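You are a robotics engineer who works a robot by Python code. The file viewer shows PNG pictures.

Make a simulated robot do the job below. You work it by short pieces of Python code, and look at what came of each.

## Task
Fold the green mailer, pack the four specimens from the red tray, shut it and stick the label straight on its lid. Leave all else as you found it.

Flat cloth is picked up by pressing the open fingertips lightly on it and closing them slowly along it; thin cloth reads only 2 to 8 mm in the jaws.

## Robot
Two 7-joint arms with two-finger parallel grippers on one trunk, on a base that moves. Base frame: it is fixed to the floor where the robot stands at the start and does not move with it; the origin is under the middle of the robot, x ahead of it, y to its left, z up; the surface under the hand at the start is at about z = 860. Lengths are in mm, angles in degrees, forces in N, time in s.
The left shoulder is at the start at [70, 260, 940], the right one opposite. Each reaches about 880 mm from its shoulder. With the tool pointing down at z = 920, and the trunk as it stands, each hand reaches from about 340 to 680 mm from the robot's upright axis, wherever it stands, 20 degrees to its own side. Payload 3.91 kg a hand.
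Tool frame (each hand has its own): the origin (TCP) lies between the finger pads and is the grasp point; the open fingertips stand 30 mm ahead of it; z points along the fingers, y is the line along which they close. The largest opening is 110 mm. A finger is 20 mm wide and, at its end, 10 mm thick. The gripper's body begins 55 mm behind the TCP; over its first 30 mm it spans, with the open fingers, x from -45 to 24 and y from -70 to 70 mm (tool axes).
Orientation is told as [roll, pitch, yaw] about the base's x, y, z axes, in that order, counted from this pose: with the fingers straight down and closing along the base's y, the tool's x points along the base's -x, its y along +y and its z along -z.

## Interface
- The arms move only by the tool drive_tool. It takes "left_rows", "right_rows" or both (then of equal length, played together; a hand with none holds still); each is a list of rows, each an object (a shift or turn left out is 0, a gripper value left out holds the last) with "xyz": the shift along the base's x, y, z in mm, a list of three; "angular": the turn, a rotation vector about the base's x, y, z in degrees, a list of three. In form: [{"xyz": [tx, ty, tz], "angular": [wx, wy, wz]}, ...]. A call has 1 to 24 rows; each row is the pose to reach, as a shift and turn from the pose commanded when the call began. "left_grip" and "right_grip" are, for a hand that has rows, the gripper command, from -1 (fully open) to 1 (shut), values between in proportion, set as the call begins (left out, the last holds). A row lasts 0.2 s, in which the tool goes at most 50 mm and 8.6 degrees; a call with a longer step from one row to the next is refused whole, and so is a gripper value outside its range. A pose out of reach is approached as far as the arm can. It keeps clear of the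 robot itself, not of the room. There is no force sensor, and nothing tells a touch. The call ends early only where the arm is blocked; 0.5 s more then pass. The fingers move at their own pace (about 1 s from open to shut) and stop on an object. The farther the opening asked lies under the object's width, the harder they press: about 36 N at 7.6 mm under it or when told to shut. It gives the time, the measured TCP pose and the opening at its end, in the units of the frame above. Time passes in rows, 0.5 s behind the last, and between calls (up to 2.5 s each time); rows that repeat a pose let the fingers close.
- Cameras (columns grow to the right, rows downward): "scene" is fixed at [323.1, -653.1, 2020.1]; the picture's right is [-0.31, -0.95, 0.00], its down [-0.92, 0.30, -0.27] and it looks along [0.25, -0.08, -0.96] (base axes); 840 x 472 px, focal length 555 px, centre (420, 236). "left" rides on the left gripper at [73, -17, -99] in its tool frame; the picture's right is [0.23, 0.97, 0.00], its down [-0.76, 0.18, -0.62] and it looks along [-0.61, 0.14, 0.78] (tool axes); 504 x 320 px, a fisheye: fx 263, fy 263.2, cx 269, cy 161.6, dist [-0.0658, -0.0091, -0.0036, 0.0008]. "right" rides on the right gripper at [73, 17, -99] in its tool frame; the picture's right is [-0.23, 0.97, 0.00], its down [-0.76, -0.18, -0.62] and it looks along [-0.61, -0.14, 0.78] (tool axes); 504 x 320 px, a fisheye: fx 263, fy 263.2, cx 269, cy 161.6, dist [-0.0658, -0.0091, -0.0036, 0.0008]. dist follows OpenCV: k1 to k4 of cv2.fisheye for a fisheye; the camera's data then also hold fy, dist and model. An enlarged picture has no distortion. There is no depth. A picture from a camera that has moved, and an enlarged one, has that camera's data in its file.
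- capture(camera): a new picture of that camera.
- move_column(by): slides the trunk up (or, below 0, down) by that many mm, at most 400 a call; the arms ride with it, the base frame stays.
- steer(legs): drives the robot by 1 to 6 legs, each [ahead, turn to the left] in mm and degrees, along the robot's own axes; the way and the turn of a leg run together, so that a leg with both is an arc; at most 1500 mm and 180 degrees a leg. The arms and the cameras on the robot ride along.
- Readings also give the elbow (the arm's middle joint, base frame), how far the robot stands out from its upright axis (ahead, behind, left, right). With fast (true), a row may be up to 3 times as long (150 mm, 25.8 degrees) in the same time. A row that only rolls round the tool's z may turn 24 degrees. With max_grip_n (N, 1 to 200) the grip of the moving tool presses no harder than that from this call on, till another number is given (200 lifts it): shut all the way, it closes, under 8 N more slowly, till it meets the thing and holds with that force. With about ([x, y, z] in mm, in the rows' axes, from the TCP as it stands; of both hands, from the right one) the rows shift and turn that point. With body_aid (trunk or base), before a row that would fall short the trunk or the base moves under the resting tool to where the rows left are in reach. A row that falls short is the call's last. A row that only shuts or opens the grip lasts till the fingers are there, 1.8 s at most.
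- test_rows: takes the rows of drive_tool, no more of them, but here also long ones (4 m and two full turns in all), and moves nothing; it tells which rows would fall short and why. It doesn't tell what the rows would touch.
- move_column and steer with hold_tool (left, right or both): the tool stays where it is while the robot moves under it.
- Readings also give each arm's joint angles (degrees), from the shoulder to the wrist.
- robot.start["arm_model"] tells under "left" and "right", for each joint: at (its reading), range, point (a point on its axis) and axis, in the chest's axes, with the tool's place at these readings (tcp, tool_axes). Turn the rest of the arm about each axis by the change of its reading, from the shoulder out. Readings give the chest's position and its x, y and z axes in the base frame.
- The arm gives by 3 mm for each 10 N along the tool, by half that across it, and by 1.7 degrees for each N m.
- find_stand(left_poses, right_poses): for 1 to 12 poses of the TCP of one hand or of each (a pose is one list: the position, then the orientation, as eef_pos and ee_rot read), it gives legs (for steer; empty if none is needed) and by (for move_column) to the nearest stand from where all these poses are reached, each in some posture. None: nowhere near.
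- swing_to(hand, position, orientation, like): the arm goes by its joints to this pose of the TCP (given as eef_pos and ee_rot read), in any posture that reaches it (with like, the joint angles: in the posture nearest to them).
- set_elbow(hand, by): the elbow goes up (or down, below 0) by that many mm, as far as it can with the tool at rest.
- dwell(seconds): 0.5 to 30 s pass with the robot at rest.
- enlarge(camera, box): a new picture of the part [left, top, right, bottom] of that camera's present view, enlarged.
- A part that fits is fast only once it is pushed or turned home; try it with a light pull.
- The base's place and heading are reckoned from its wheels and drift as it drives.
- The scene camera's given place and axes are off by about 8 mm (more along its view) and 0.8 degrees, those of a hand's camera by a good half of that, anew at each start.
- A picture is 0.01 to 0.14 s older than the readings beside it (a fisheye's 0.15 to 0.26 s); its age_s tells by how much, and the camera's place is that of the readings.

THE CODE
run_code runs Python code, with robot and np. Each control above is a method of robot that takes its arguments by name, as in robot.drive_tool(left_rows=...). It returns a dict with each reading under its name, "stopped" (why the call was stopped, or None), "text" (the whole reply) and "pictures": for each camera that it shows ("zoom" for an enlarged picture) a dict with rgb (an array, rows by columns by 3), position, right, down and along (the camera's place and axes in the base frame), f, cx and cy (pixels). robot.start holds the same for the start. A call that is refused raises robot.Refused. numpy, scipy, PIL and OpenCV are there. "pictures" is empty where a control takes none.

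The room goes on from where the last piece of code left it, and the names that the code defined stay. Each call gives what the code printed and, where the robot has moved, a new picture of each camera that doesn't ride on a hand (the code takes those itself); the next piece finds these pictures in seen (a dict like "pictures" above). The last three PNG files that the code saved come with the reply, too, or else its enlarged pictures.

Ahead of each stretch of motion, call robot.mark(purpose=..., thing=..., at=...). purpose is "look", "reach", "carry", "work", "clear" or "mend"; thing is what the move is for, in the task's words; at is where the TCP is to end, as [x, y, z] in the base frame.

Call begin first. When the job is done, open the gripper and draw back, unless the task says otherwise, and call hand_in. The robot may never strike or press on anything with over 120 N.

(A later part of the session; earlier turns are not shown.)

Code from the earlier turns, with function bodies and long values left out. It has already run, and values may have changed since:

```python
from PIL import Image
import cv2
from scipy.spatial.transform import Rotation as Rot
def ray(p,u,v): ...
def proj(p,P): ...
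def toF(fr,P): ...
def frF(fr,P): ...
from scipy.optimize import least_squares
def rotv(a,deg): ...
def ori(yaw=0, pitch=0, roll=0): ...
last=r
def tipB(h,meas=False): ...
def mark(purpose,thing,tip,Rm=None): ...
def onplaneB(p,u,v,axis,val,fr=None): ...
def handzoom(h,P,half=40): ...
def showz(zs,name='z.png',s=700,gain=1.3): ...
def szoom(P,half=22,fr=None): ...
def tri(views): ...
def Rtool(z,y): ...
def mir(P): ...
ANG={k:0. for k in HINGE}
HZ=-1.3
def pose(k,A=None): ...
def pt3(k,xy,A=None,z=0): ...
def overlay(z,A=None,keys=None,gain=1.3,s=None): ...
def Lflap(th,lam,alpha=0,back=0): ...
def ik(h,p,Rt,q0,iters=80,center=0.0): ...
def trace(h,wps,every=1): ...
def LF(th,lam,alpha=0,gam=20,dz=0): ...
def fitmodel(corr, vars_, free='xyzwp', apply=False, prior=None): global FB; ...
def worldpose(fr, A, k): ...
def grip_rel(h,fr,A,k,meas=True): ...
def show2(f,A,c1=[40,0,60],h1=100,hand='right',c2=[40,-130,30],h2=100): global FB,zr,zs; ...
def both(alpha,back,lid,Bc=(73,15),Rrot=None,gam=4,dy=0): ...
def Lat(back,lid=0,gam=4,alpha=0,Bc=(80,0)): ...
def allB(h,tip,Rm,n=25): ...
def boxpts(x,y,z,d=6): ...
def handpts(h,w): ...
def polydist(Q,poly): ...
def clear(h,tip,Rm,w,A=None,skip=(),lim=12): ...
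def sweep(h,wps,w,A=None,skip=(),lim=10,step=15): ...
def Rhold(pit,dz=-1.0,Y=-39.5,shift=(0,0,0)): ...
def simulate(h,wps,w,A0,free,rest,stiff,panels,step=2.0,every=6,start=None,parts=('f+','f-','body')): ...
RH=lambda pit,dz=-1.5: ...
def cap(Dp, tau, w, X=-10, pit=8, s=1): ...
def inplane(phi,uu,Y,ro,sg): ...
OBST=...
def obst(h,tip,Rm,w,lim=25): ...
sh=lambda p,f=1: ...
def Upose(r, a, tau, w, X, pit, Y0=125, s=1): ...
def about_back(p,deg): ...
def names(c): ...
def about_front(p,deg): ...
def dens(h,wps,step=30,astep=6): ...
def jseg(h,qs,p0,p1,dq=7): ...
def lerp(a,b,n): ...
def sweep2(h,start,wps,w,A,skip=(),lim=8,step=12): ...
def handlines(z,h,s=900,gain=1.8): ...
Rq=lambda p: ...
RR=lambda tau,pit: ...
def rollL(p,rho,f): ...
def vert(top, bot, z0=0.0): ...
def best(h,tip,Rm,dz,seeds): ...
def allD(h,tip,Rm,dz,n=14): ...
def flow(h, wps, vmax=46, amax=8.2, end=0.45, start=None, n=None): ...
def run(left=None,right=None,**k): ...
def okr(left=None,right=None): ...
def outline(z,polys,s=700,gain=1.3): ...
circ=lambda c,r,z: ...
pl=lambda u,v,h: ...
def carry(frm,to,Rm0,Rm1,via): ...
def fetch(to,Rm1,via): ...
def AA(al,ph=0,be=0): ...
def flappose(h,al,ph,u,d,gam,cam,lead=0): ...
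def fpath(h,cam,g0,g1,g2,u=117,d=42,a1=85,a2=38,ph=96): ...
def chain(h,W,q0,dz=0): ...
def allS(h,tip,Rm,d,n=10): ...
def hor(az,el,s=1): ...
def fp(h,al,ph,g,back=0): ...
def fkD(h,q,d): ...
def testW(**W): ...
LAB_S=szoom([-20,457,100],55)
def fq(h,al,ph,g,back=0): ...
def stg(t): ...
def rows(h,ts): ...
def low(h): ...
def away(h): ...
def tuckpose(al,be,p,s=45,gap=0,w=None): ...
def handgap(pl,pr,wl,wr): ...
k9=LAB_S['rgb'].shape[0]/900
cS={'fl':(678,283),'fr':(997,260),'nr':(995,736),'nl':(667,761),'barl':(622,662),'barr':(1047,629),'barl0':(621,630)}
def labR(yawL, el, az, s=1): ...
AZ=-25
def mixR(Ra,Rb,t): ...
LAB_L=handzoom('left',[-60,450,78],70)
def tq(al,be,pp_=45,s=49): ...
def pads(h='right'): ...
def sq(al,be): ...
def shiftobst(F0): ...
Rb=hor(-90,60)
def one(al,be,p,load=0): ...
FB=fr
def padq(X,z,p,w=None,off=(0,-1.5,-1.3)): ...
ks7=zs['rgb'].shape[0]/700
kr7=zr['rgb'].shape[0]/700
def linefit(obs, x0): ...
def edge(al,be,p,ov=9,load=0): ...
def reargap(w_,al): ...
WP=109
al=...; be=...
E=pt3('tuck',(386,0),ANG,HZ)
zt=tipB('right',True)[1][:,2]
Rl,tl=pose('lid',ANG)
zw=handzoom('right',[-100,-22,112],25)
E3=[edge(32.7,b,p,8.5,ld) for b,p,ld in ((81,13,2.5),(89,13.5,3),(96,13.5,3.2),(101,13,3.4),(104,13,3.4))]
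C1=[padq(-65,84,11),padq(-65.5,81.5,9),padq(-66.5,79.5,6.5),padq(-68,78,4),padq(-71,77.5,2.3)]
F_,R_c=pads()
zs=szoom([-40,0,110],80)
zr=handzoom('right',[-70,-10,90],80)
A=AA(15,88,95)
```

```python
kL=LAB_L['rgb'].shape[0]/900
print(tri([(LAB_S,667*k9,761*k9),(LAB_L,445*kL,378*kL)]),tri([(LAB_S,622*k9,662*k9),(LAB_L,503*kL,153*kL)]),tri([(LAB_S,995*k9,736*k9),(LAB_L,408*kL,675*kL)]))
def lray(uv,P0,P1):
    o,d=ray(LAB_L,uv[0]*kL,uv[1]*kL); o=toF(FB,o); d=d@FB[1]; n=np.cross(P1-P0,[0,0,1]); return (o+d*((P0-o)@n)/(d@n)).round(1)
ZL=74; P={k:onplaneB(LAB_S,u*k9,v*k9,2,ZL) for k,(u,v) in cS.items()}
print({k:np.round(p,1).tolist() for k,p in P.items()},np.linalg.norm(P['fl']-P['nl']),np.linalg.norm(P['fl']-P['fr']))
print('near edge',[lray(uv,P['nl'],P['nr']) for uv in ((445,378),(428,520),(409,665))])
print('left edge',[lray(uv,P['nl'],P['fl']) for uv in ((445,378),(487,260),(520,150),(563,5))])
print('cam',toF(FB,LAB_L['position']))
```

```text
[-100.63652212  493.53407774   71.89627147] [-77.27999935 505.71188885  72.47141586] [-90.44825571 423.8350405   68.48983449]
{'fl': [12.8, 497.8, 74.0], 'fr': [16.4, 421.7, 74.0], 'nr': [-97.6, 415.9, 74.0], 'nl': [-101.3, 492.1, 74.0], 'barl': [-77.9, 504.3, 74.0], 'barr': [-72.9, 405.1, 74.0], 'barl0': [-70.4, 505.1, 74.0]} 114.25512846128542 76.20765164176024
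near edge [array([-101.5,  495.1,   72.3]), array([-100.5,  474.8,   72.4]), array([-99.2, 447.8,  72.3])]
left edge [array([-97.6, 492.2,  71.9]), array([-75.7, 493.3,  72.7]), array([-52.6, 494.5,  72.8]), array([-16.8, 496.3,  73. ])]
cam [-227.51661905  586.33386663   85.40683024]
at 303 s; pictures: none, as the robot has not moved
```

```python
ZL=72.5; P={k:onplaneB(LAB_S,u*k9,v*k9,2,ZL) for k,(u,v) in cS.items()}
nm=(P['nl']+P['nr'])/2; v=(P['fl']+P['fr']-P['nl']-P['nr']); YL=np.degrees(np.arctan2(v[1],v[0])); ax=v/np.linalg.norm(v); print(nm,YL)
OBST['disp']=(np.array([-70,390,-3]),np.array([45,520,72])); OBST['label']=(np.array([-102,416,68]),np.array([17,499,75]))
Rg=labR(YL,1,AZ); grip=nm+ax*14; preG=(grip-42*Rg[:,2],Rg)
cl=tipB('left')
LW=flow('left',[([104,10,100],Rb),([80,90,160],mixR(Rb,Rg,0.18)),([-30,240,165],mixR(Rb,Rg,0.5)),([-135,390,115],mixR(Rb,Rg,0.85)),preG],end=0.4)
o=chain('left',LW,last['left_joint angles']); print(len(LW),[round(x[2]) for x in o],o[-1][0].round()); sweep2('left',LW[0],LW[1:],30,AA(12,88,95),(),10)
C2=[padq(-78,84,4),padq(-105,94,5),padq(-140,103,3),padq(-157,96,0),padq(-158,82,0),padq(-158,73,0),padq(-158,70.5,0)]
print([reargap(c,12)[0] for c in C2],[handgap(a,b,0,WP) for a,b in zip(LW,C2)])
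okr(LW,C2)
```

```text
[-99.32163714 454.49798509  72.5       ] 2.873021526686334
15 [36, 39, 42, 46, 38, 32, 27, 25, 25, 27, 32, 20, 13, 11, 13] [-16.  52. -60.  69.  71.  31. -18.]
[np.float64(3.0), np.float64(9.0), np.float64(6.9), np.float64(-9.1), np.float64(-23.0), np.float64(-31.8), np.float64(-34.2)] [43, 79, 114, 140, 154, 170, 191]
15 rows; every row is in reach
at 303 s; pictures: scene
```

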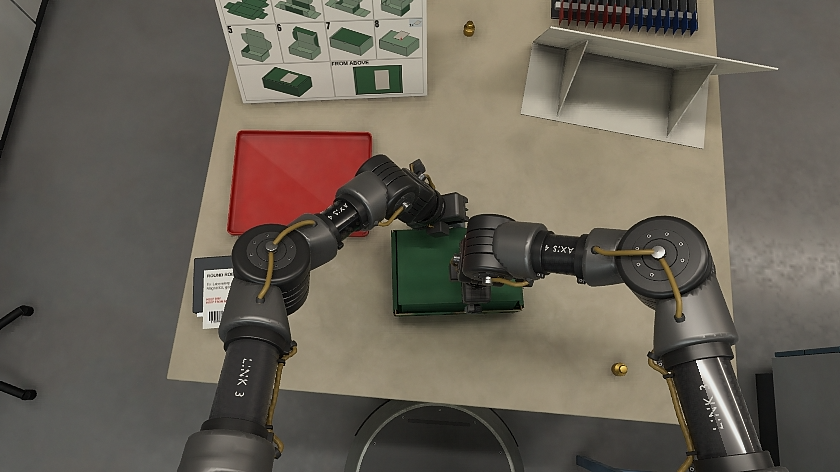

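```python
C2=[padq(-78,84,4),padq(-108,96,5),padq(-143,106,2),padq(-157,102,0),padq(-158,88,0),padq(-158,77,0),padq(-158,71,0)]
mark('work','lid of the mailer',*C2[-1][:2]); run(LW[:7],C2)
F_,R_c=pads(); print(F_,R_c,np.degrees(np.arctan2(R_c[2]-76.7,86.7-R_c[0])))
zs=szoom([-20,0,80],80); zr=handzoom('right',[-70,-10,75],80); zl=handzoom('left',[-20,100,70],80)
showz([zs,zr,zl],'t23.png',600,1.6)
```

```text
left tip cmd [ -7.5 210.9 164.8] meas-cmd [-0.3 -0.4  0.8] rot [ 0.1 -0.1  0.2] w 0.0 q [ 42  65 -84 118  -4 -14 -43]
right tip cmd [-103.5  -23.5   69.7] meas-cmd [0.7 3.4 3.4] rot [ 0.2 -0.9  0.2] w 109.0 q [  81   -3 -122   95  -59  -13   92]
[-157.26808439  -20.37749882   72.2478402 ] [-48.28253664 -19.90937526  73.95992735] -1.162913687991696
at 305 s; pictures: scene
```

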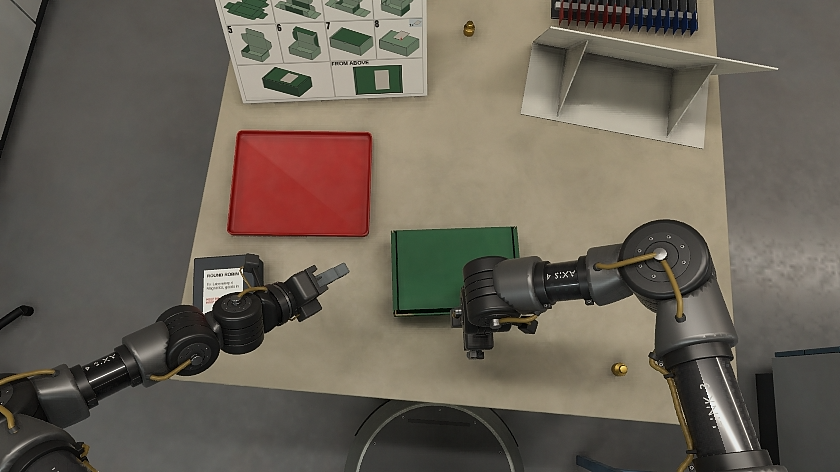

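View /workdir/runs/start0/t23.png

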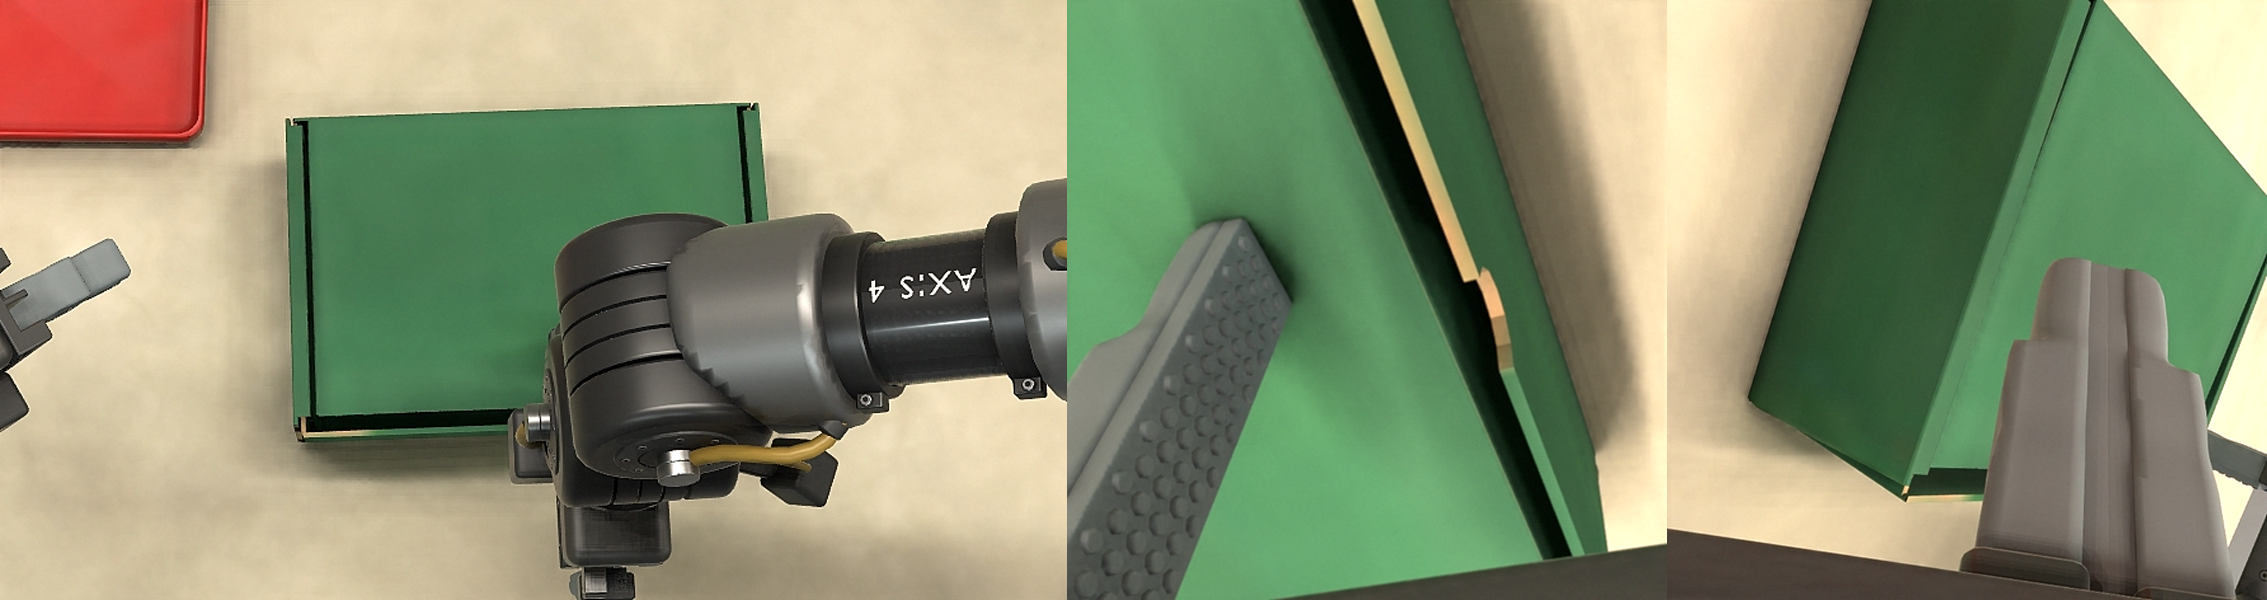

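```python
waitR=(np.array([25,-105,135.]),ori(90,3,10))
RW=flow('right',[([-98,-30,100],ori(90,0,1)),([-45,-70,130],ori(90,2,6)),waitR],n=len(LW)-7)
mark('reach','label',*preG); run(LW[7:],RW,lw=24,rw=109,quiet=False)
zs=szoom([0,0,80],75); zl=handzoom('left',grip,45); zs2=szoom([-80,460,72],45)
ims=[]
for z in (zs2,zl):
    im=cv2.resize(z['rgb'],None,fx=700/z['rgb'].shape[0],fy=700/z['rgb'].shape[0],interpolation=cv2.INTER_CUBIC); f=700/z['rgb'].shape[0]
    for a,b in (('nl','nr'),('nl','fl'),('nr','fr'),('barl','barr')): cv2.line(im,tuple((proj(z,frF(FB,P[a]))*f).astype(int)),tuple((proj(z,frF(FB,P[b]))*f).astype(int)),(255,0,255),1,cv2.LINE_AA)
    ims.append(im)
Image.fromarray(np.hstack(ims)).save('u1.png'); Image.fromarray(overlay(zs,AA(-1,88,85),keys=['lid'],s=700)).save('u2.png')
```

```text
left tip cmd [-124.2  471.    73.2] meas-cmd [-2.  -2.9  3.3] rot [-0.2  0.1  0.3] w 23.9 q [-16  52 -64  70  74  29 -18]
right tip cmd [  25. -105.  135.] meas-cmd [0.2 1.2 0.5] rot [ 0.  -0.2  0.3] w 109.0 q [  88   14 -120   87  -50    0   69]
at 308 s; pictures: scene, u1.png, u2.png
```

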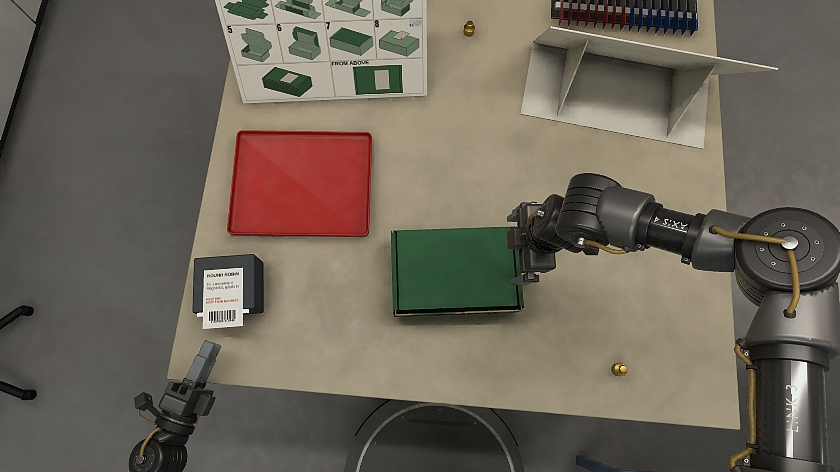

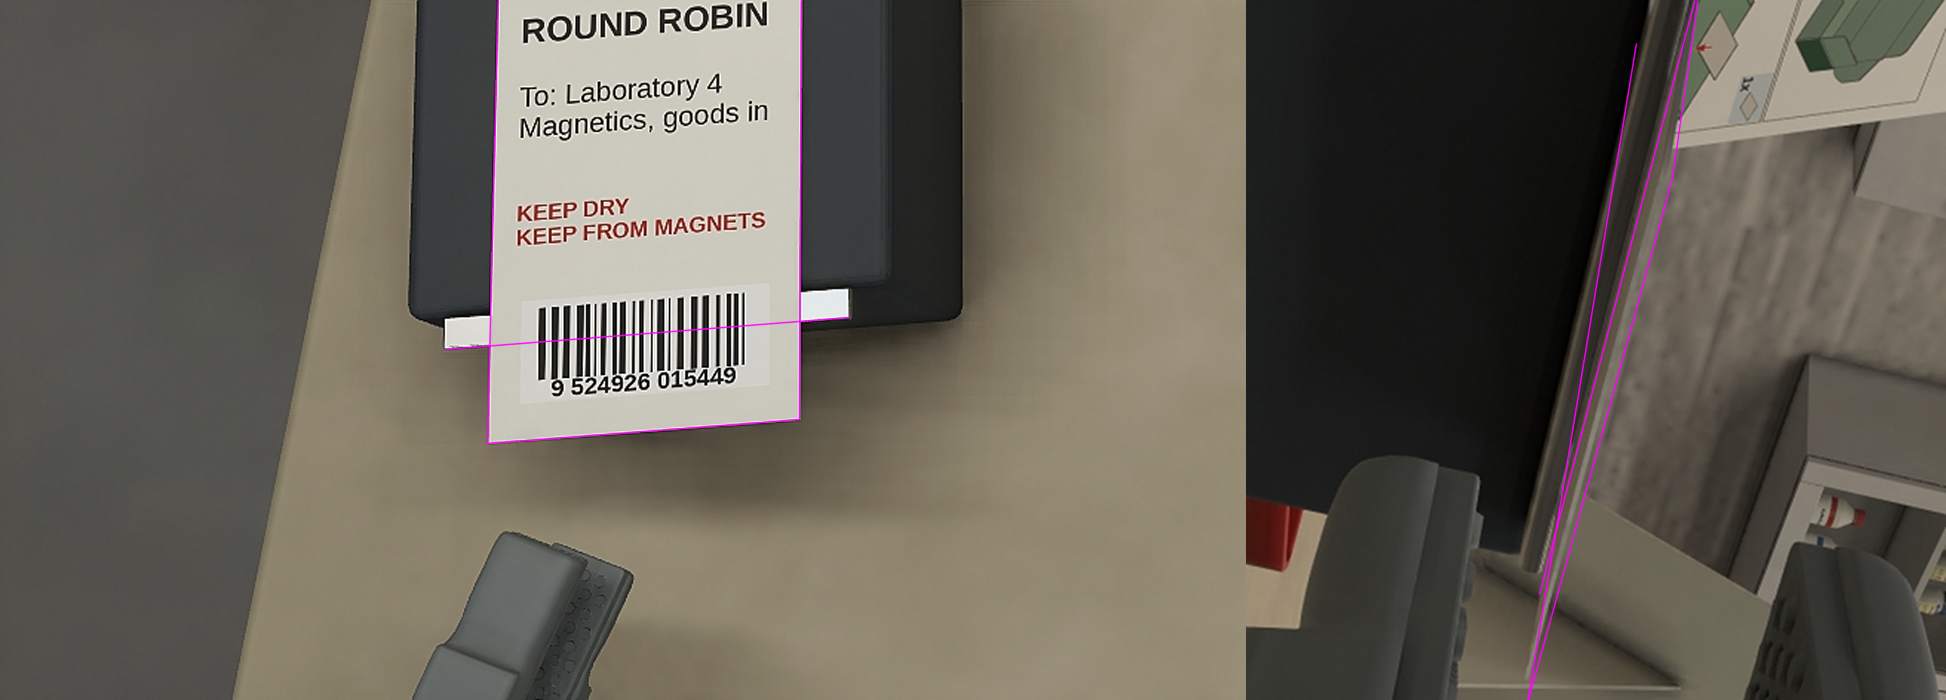

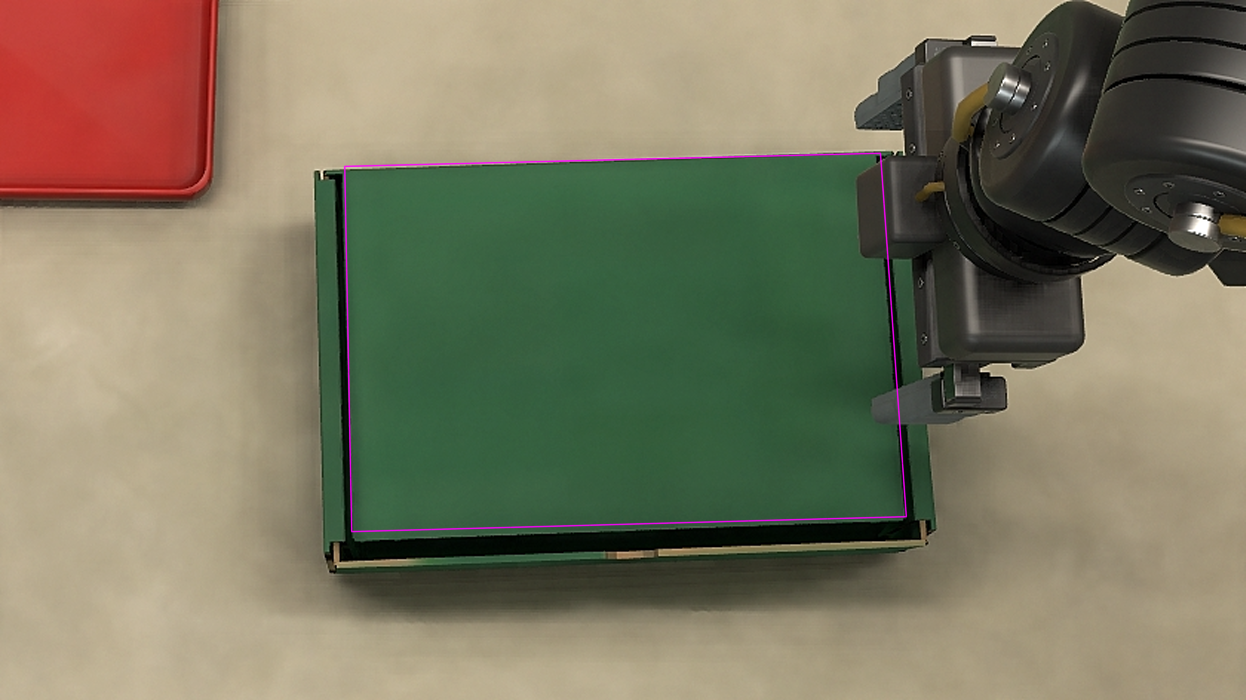

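```python
og=np.array([1,1.5,-1.5]); zf=Rg[:,2]
mark('reach','label',grip,Rg)
run([(grip+og-b*zf,Rg,50) for b in (22,7,0)],quiet=False)
m=tipB('left',True)[0]; print('err',m-grip, 'depth',(m-nm)@ax)
if abs(m[2]-ZL)<2.6: run([(grip+og,Rg,50)],lw=0,force=15)
zl=handzoom('left',grip,55); zs2=szoom([-70,460,72],50); showz([zs2,zl],'u3.png',700,1.2)
```

```text
left tip cmd [-84.3 456.7  71. ] meas-cmd [-0.5 -1.5  1.6] rot [-0.2  0.1  0.3] w 23.9 q [-12  51 -60  71  66  29 -22]
right tip cmd [  25. -105.  135.] meas-cmd [-0.1  1.5  0.8] rot [ 0.  -0.2  0.3] w 109.0 q [  88   14 -120   87  -50    0   69]
err [0.54566595 0.03530848 0.12880632] depth 14.546749841349863
left tip cmd [-84.3 456.7  71. ] meas-cmd [-0.1 -1.   1.9] rot [-0.1  0.   0.3] w 0.1 q [-12  52 -60  71  66  29 -22]
right tip cmd [  25. -105.  135.] meas-cmd [-0.3  1.3  0.8] rot [ 0.  -0.2  0.3] w 109.0 q [  88   14 -120   87  -50    0   69]
at 310 s; pictures: scene, u3.png
```

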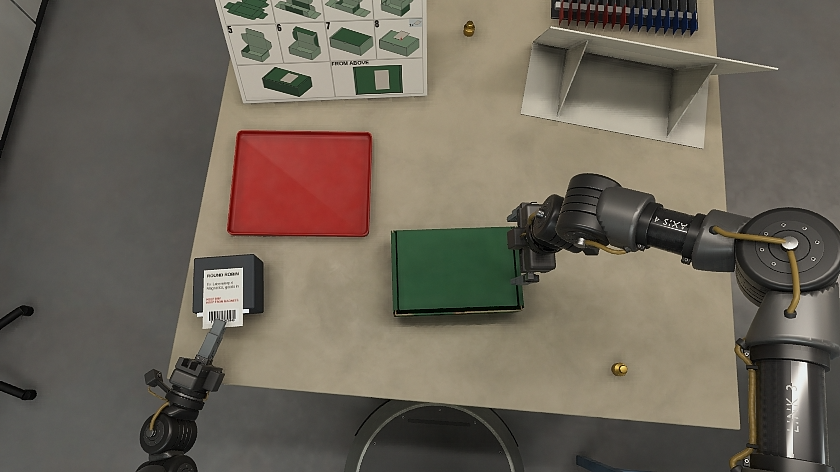

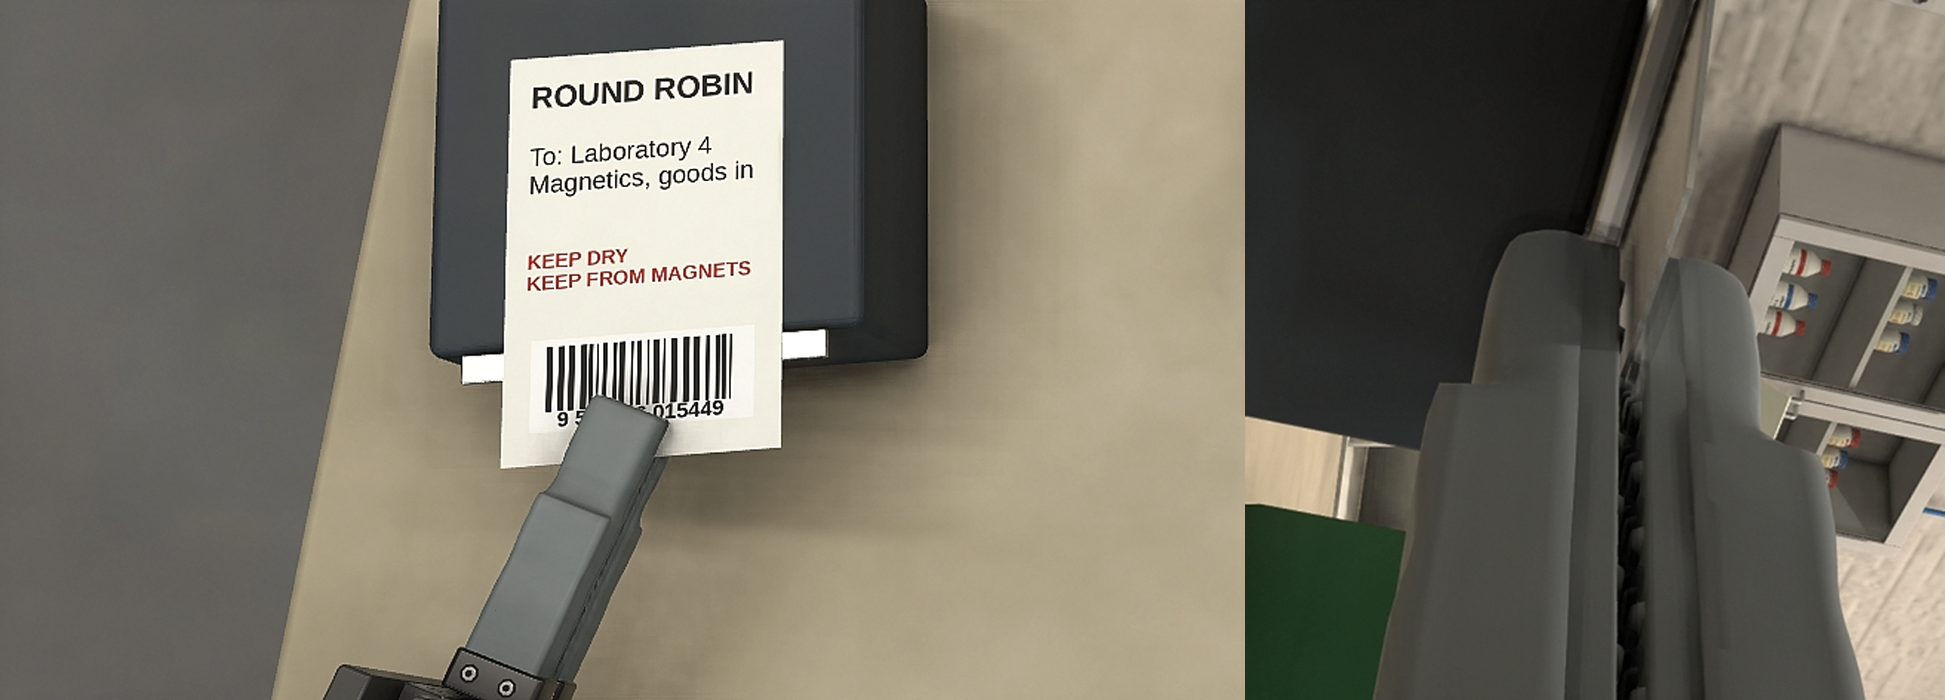

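```python
g0=grip+og; lift=g0-18*ax+[0,-25,55]
mark('carry','label',lift,Rg)
run([(g0-3*ax+[0,0,5],Rg,50),(g0-9*ax+[0,0,16],Rg,50),(g0-15*ax+[0,-6,35],Rg,50),(lift,Rg,50)])
zl=handzoom('left',lift+40*ax,80); zs2=szoom(lift+40*ax,55); showz([zs2,zl],'u4.png',700,1.2)
```

```text
left tip cmd [-102.3  430.8  126. ] meas-cmd [-0.8 -0.8  1. ] rot [-0.1  0.2  0.3] w 0.0 q [-16  60 -63  91  67  21 -32]
right tip cmd [  25. -105.  135.] meas-cmd [-0.3  1.1  0.7] rot [ 0.  -0.2  0.3] w 109.0 q [  88   14 -120   87  -50    0   69]
at 312 s; pictures: scene, u4.png
```

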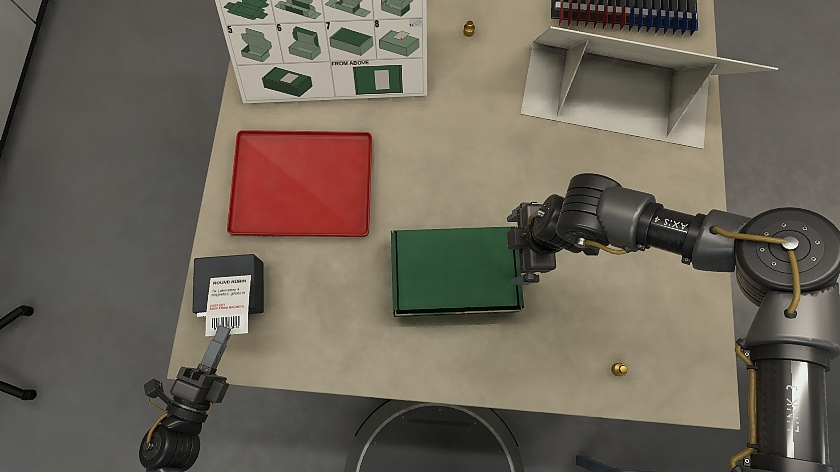

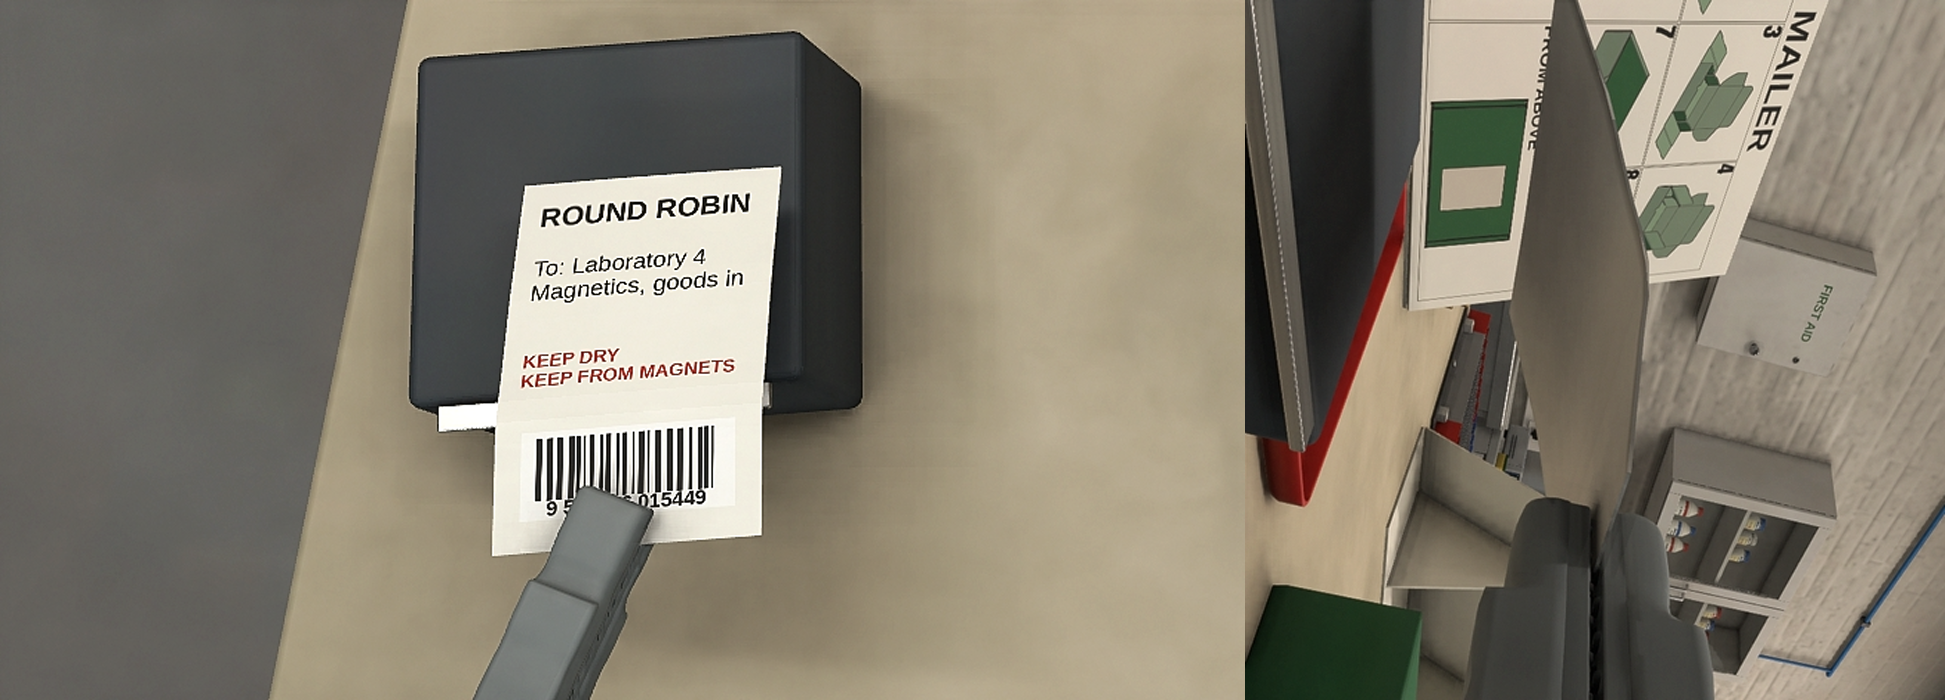

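```python
LW_,LL=76.2,114.3
def labpts(v,o,Rm):
    # v: x,y,z,yaw,pitch,roll of the held end in the frame (o,Rm), then two hinge droops
    Rl=Rm@rotv([0,0,1],v[3])@rotv([0,1,0],v[4])@rotv([1,0,0],v[5]); p=o+Rm@v[:3]; out=[]
    for i in range(4):
        out.append([p+Rl[:,1]*LW_/2,p-Rl[:,1]*LW_/2])
        if i<3:
            if i>0: Rl=Rl@rotv([0,1,0],v[5+i])
            p=p+Rl[:,0]*LL/3
    return np.array(out)
def handframe():
    p,Rm=tipB('left',True); return p,Rm@Rtool([1,0,0],[0,0,1]).T@rotv([0,0,1],-AZ)
def fitlab(obs,v0):
    o,Rm=handframe()
    def res(v):
        Q=labpts(v,o,Rm); out=[]
        for z,k,i,j,uv in obs:
            X=frF(FB,Q[i,j]); out+=list((proj(z,X)-np.array(uv)*k)*((X-z['position'])@z['along'])/z['f'])
        return np.r_[out,0.3*v[2]]
    s=least_squares(res,v0,loss='soft_l1'); print(s.x.round(1),np.abs(s.fun[:-1]).reshape(-1,2).max(1).round(1)); return s.x
ka=zs2['rgb'].shape[0]/700; kb=zl['rgb'].shape[0]/700
obs=[(zs2,ka,0,0,(492,555)),(zs2,ka,0,1,(762,535)),(zs2,ka,3,0,(525,186)),(zs2,ka,3,1,(781,167)),(zs2,ka,1,0,(497,415)),(zl,kb,0,0,(385,470)),(zl,kb,1,0,(402,270)),(zl,kb,2,0,(362,95)),(zl,kb,3,1,(268,318))]
VL=fitlab(obs,[-14.5,0,0,0,0,0,12,5]); o,Rm=handframe(); print(labpts(VL,o,Rm).round(1)); print(o,np.degrees(Rot.from_matrix(Rm).as_rotvec()))
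def drawlab(z,Q,s=700,gain=1.2):
    f=s/z['rgb'].shape[0]; im=cv2.resize(np.clip(z['rgb']*gain,0,255).astype(np.uint8),None,fx=f,fy=f,interpolation=cv2.INTER_CUBIC)
    for a,b in [((i,0),(i,1)) for i in range(4)]+[((i,j),(i+1,j)) for i in range(3) for j in (0,1)]:
        cv2.line(im,tuple((proj(z,frF(FB,Q[a]))*f).astype(int)),tuple((proj(z,frF(FB,Q[b]))*f).astype(int)),(255,0,255),1,cv2.LINE_AA)
    return im
Image.fromarray(np.hstack([drawlab(z,labpts(VL,o,Rm)) for z in (zs2,zl)])).save('u5.png')
```

```text
[-15.   -0.7  -0.2  -0.4  -0.5   0.3  13.8   2.5] [0.4 0.6 0.8 0.6 1.5 2.2 0.1 0.  0.5]
[[[-119.9  466.6  127.2]
  [-116.3  390.5  127. ]]

 [[ -81.8  468.4  126.8]
  [ -78.2  392.3  126.6]]

 [[ -44.9  470.1  117.3]
  [ -41.4  394.   117.1]]

 [[  -8.5  471.9  106.2]
  [  -4.9  395.8  106. ]]]
[-103.07557807  430.0416707   126.97645651] [-0.15300165  1.15624185  3.14389709]
at 312 s; pictures: u5.png
```

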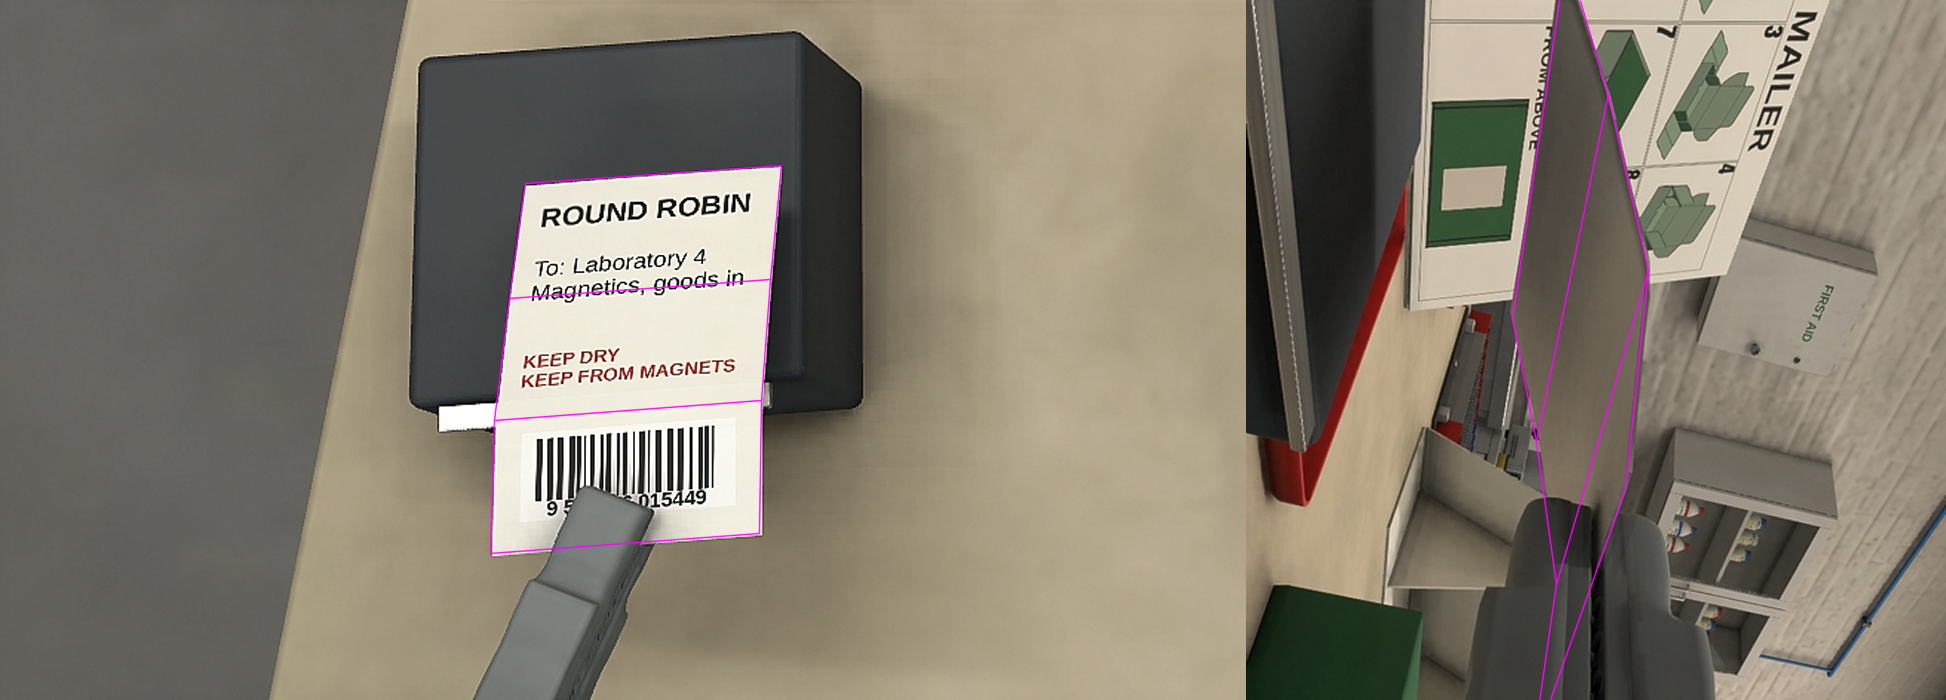

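View /workdir/runs/start0/u5.png

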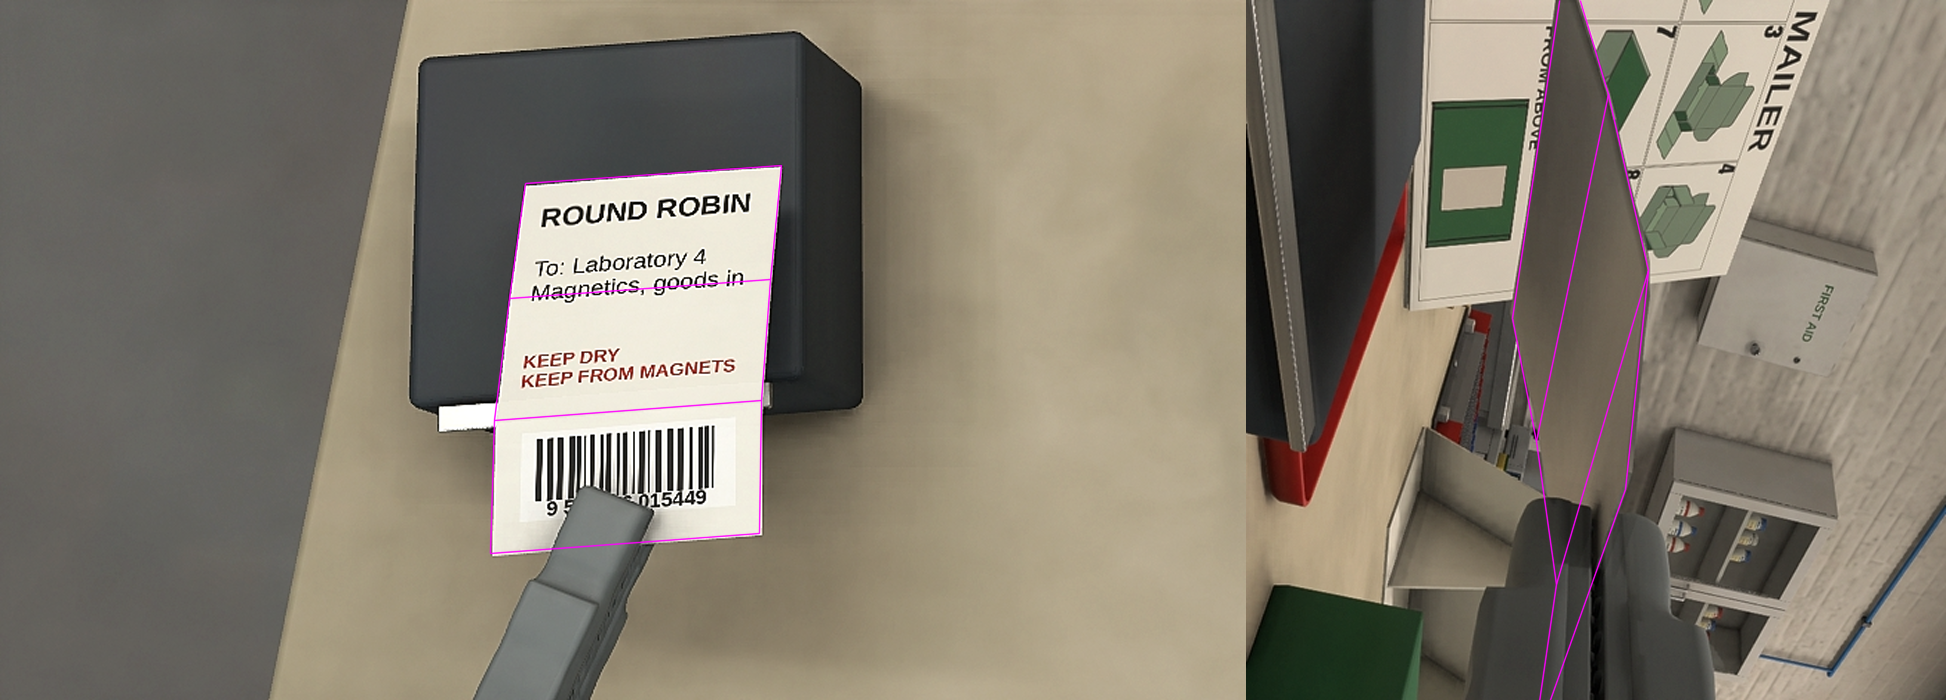

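```python
YC=-21; Rh=labR(0.1,6,AZ); hov=np.array([-30,YC+0.7+1.0,114.])
CW=flow('left',[([-90,330,135],mixR(Rg,Rh,0.25)),([-45,110,135],mixR(Rg,Rh,0.85)),([-31,5,122],Rh),(hov,Rh)],end=0.25)
fin=(np.array([-33.5,YC+1.7,88.]),labR(0.1,9,AZ))
o=chain('left',CW+[fin],last['left_joint angles']); print(len(CW),[round(x[2]) for x in o],o[-1][0].round())
AC=AA(-1,88,85); print(clear('left',fin[0],fin[1],5,AC,(),12))
if okr(CW+[fin+(50,)]):
    mark('carry','label',hov,Rh); run(CW)
o,Rm=handframe(); Q=labpts(VL,o,Rm); print(Q.round(1))
zs=szoom([5,0,80],75); zr=handzoom('right',[15,-20,90],110); zl=handzoom('left',[15,-20,95],85)
Image.fromarray(drawlab(zs,Q,900)).save('u6.png'); Image.fromarray(np.hstack([drawlab(z,Q) for z in (zr,zl)])).save('u7.png')
```

```text
12 [21, 24, 28, 30, 33, 34, 36, 36, 37, 37, 36, 34, 33] [  3.  10. -67.  88.  45.  -6. -74.]
{'f-:front': 1.9, 'f-:lid': 0.0, 'f-:tuck': 3.4}
13 rows; every row is in reach
left tip cmd [-30.  -19.3 114. ] meas-cmd [ 2.2 -1.5  2.2] rot [-0.2 -0.1  0. ] w 0.0 q [  6  11 -71  91  50  -8 -76]
right tip cmd [  25. -105.  135.] meas-cmd [-0.1  1.1  0.7] rot [ 0.  -0.2  0.3] w 109.0 q [  88   14 -120   87  -50    0   69]
[[[-42.6  16.6 117.6]
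  [-43.  -59.6 117.6]]

 [[ -4.7  16.3 114. ]
  [ -5.1 -59.9 114. ]]

 [[ 31.3  16.1 101.5]
  [ 30.9 -60.1 101.5]]

 [[ 66.7  15.9  87.4]
  [ 66.3 -60.3  87.4]]]
at 315 s; pictures: scene, u6.png, u7.png
```

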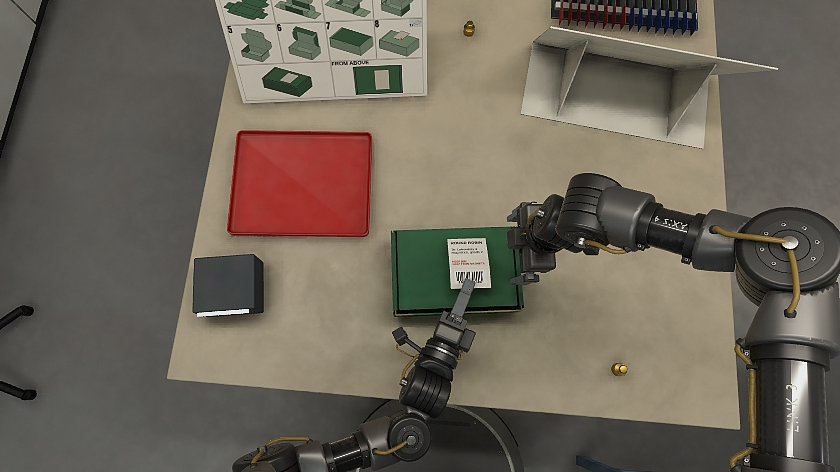

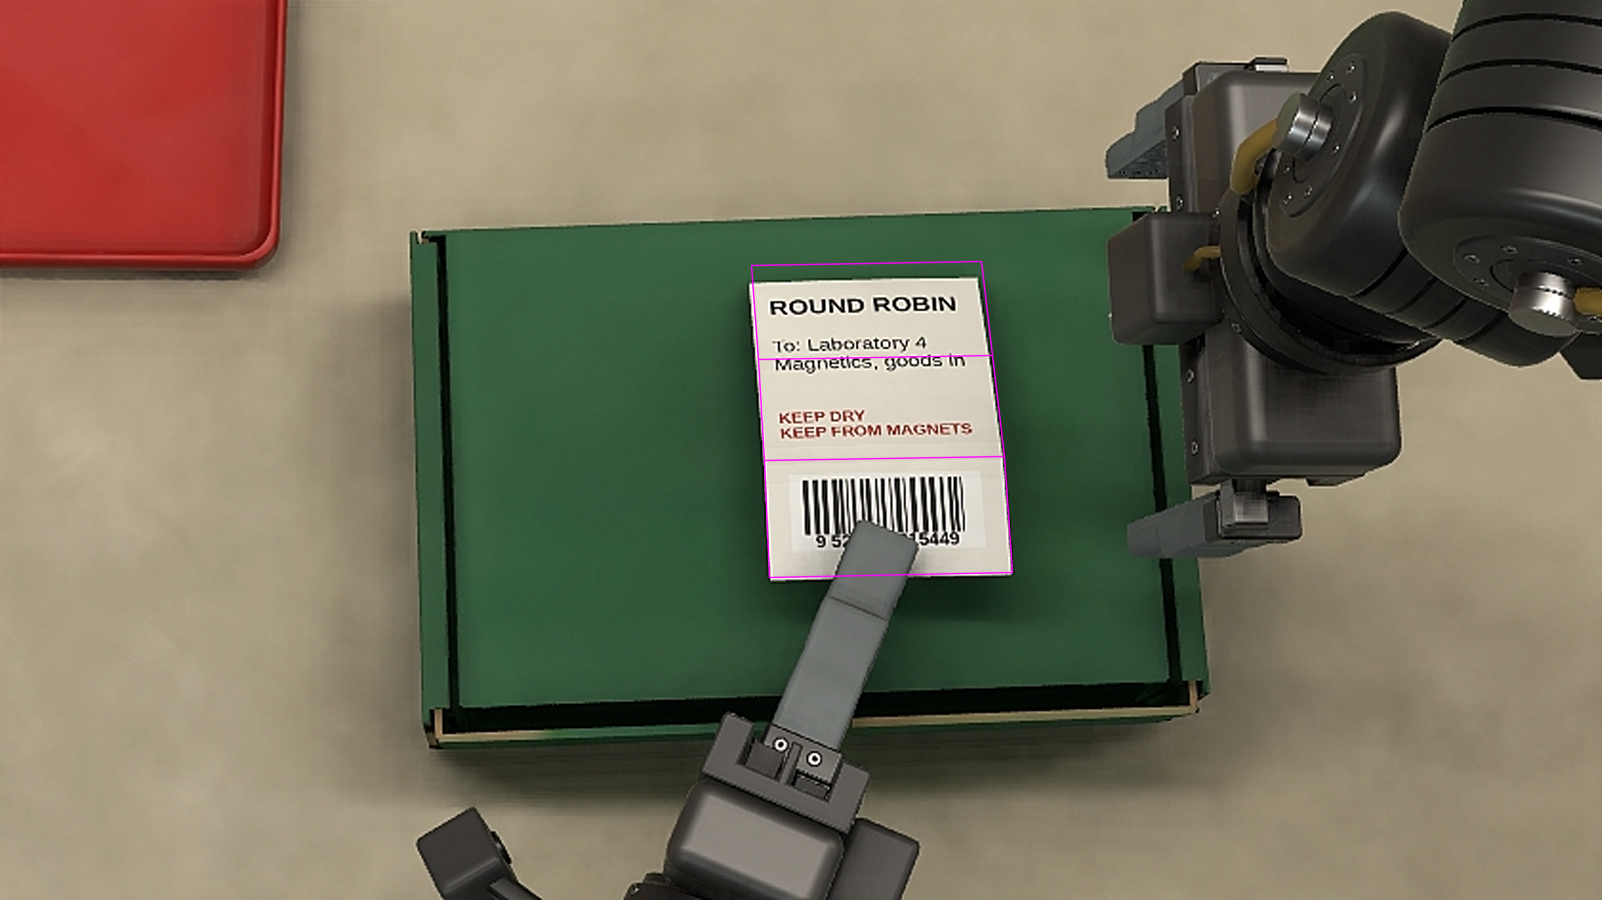

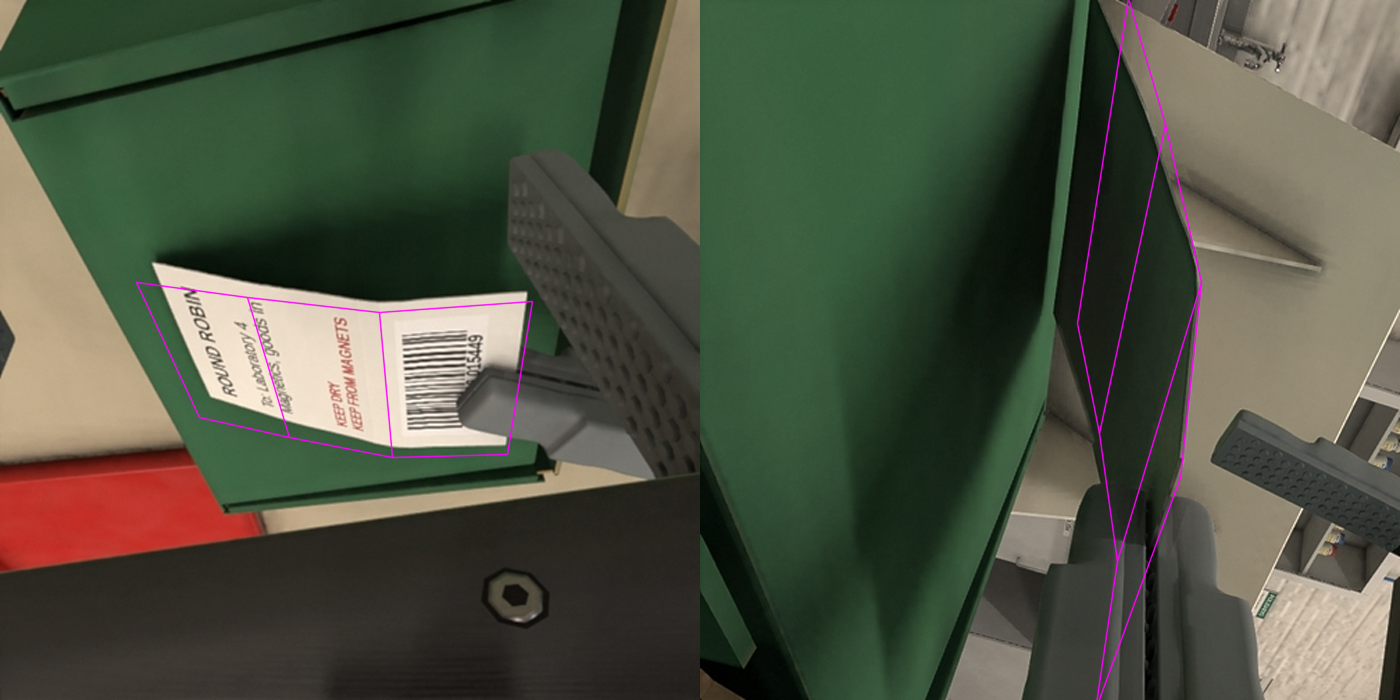

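```python
k9s=zs['rgb'].shape[0]/900; kr=zr['rgb'].shape[0]/700; kb=zl['rgb'].shape[0]/700
def edgefit(z,k,p0,p1,hw=5,n=40):
    # sub-pixel straight edge between two rough picture points
    from scipy.ndimage import map_coordinates
    g=z['rgb'].astype(float).mean(2); p0=np.array(p0)*k; p1=np.array(p1)*k; t=(p1-p0)/np.linalg.norm(p1-p0); nn=np.array([-t[1],t[0]]); s=np.arange(-hw*k-1,hw*k+1.01,0.2); pts=[]
    for a in np.linspace(0,1,n):
        c=p0+(p1-p0)*a; pr=map_coordinates(g,[(c[1]+s*nn[1])-0.5,(c[0]+s*nn[0])-0.5],order=1); d=np.abs(np.gradient(pr)); d=np.maximum(d-0.4*d.max(),0); pts.append(c+nn*(d@s/d.sum()))
    return np.array(pts)
def eang(z,k,p0,p1,zz,**kw):
    Pq=np.array([onplaneB(z,u,v,2,zz) for u,v in edgefit(z,k,p0,p1,**kw)])[:,:2]; c=Pq.mean(0); d=np.linalg.svd(Pq-c)[2][0]
    a=(np.degrees(np.arctan2(d[1],d[0]))+45)%90-45; return c.round(1),round(a,2)
print('lid back',eang(zs,k9s,(470,230),(1100,210),76),'lid front',eang(zs,k9s,(490,706),(1150,683),73.5),'lid left',eang(zs,k9s,(446,260),(460,690),75,hw=4))
print('label near',eang(zs,k9s,(775,580),(825,579),117.6),eang(zs,k9s,(915,576),(1005,574),117.6),'far',eang(zs,k9s,(758,283),(970,278),79))
obs=[(zs,k9s,0,0,(770,580)),(zs,k9s,0,1,(1012,574)),(zs,k9s,3,0,(750,283)),(zs,k9s,3,1,(977,278)),(zl,kb,0,0,(483,462)),(zl,kb,1,0,(499,275)),(zl,kb,3,1,(355,315)),(zr,kr,3,1,(152,262)),(zr,kr,3,0,(211,396)),(zr,kr,0,1,(527,292)),(zr,kr,0,0,(505,445))]
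VL=fitlab(obs,VL); Q=labpts(VL,o,Rm); print(Q.round(1))
```

```text
lid back (array([85.9,  3.2]), np.float64(0.55)) lid front (array([-73.8,  -1.3]), np.float64(0.61)) lid left (array([  1.8, 116.3]), np.float64(0.63))
label near (array([-43.6,   7.1]), np.float64(-0.73)) (array([-43.7, -43.1]), np.float64(-1.2)) far (array([ 63.2, -21.9]), np.float64(-0.11))
[-14.4  -0.6  -3.   -0.1  -4.3  -0.2  20.1  11.4] [0.4 0.7 0.4 0.1 3.3 0.5 3.  0.7 0.8 0.6 0.6]
[[[-42.5  16.6 114.4]
  [-42.4 -59.6 115. ]]

 [[ -4.4  16.7 113.3]
  [ -4.3 -59.5 113.8]]

 [[ 31.   16.6  99.2]
  [ 31.  -59.6  99.7]]

 [[ 62.8  16.5  78.3]
  [ 62.9 -59.7  78.8]]]
at 315 s; pictures: none, as the robot has not moved
```

```python
ol=np.array([-1.2,1.5,-2.0]); Yt=-21.3
LD=[(np.array([x,Yt,z])+ol,labR(0.8,e,AZ),50) for x,z,e in ((-28,115,6),(-30,108,7),(-32.6,100,8.5),(-34.4,93.5,9.5),(-35.2,90,10))]
nearR=(np.array([46,-72,118.]),ori(90.6,0,6))
RD=flow('right',[nearR],n=5)
mark('carry','label',*LD[-1][:2]); run(LD,RD,rw=0,force=None)
zs=szoom([5,0,80],75); zr=handzoom('right',[15,-20,80],80); zl=handzoom('left',[15,-20,85],75)
showz([zs],'u8.png',900,1.2); showz([zr,zl],'u9.png',700,1.3)
```

```text
left tip cmd [-36.4 -19.8  88. ] meas-cmd [-0.2 -1.2  0.7] rot [-0.   0.1  0.2] w 0.0 q [  5  10 -72  88  50  -9 -73]
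right tip cmd [ 46. -72. 118.] meas-cmd [-1.   2.1  0.2] rot [0.1 0.2 0.1] w 0.0 q [  86    3 -121   72  -54    8   66]
at 316 s; pictures: scene, u8.png, u9.png
```

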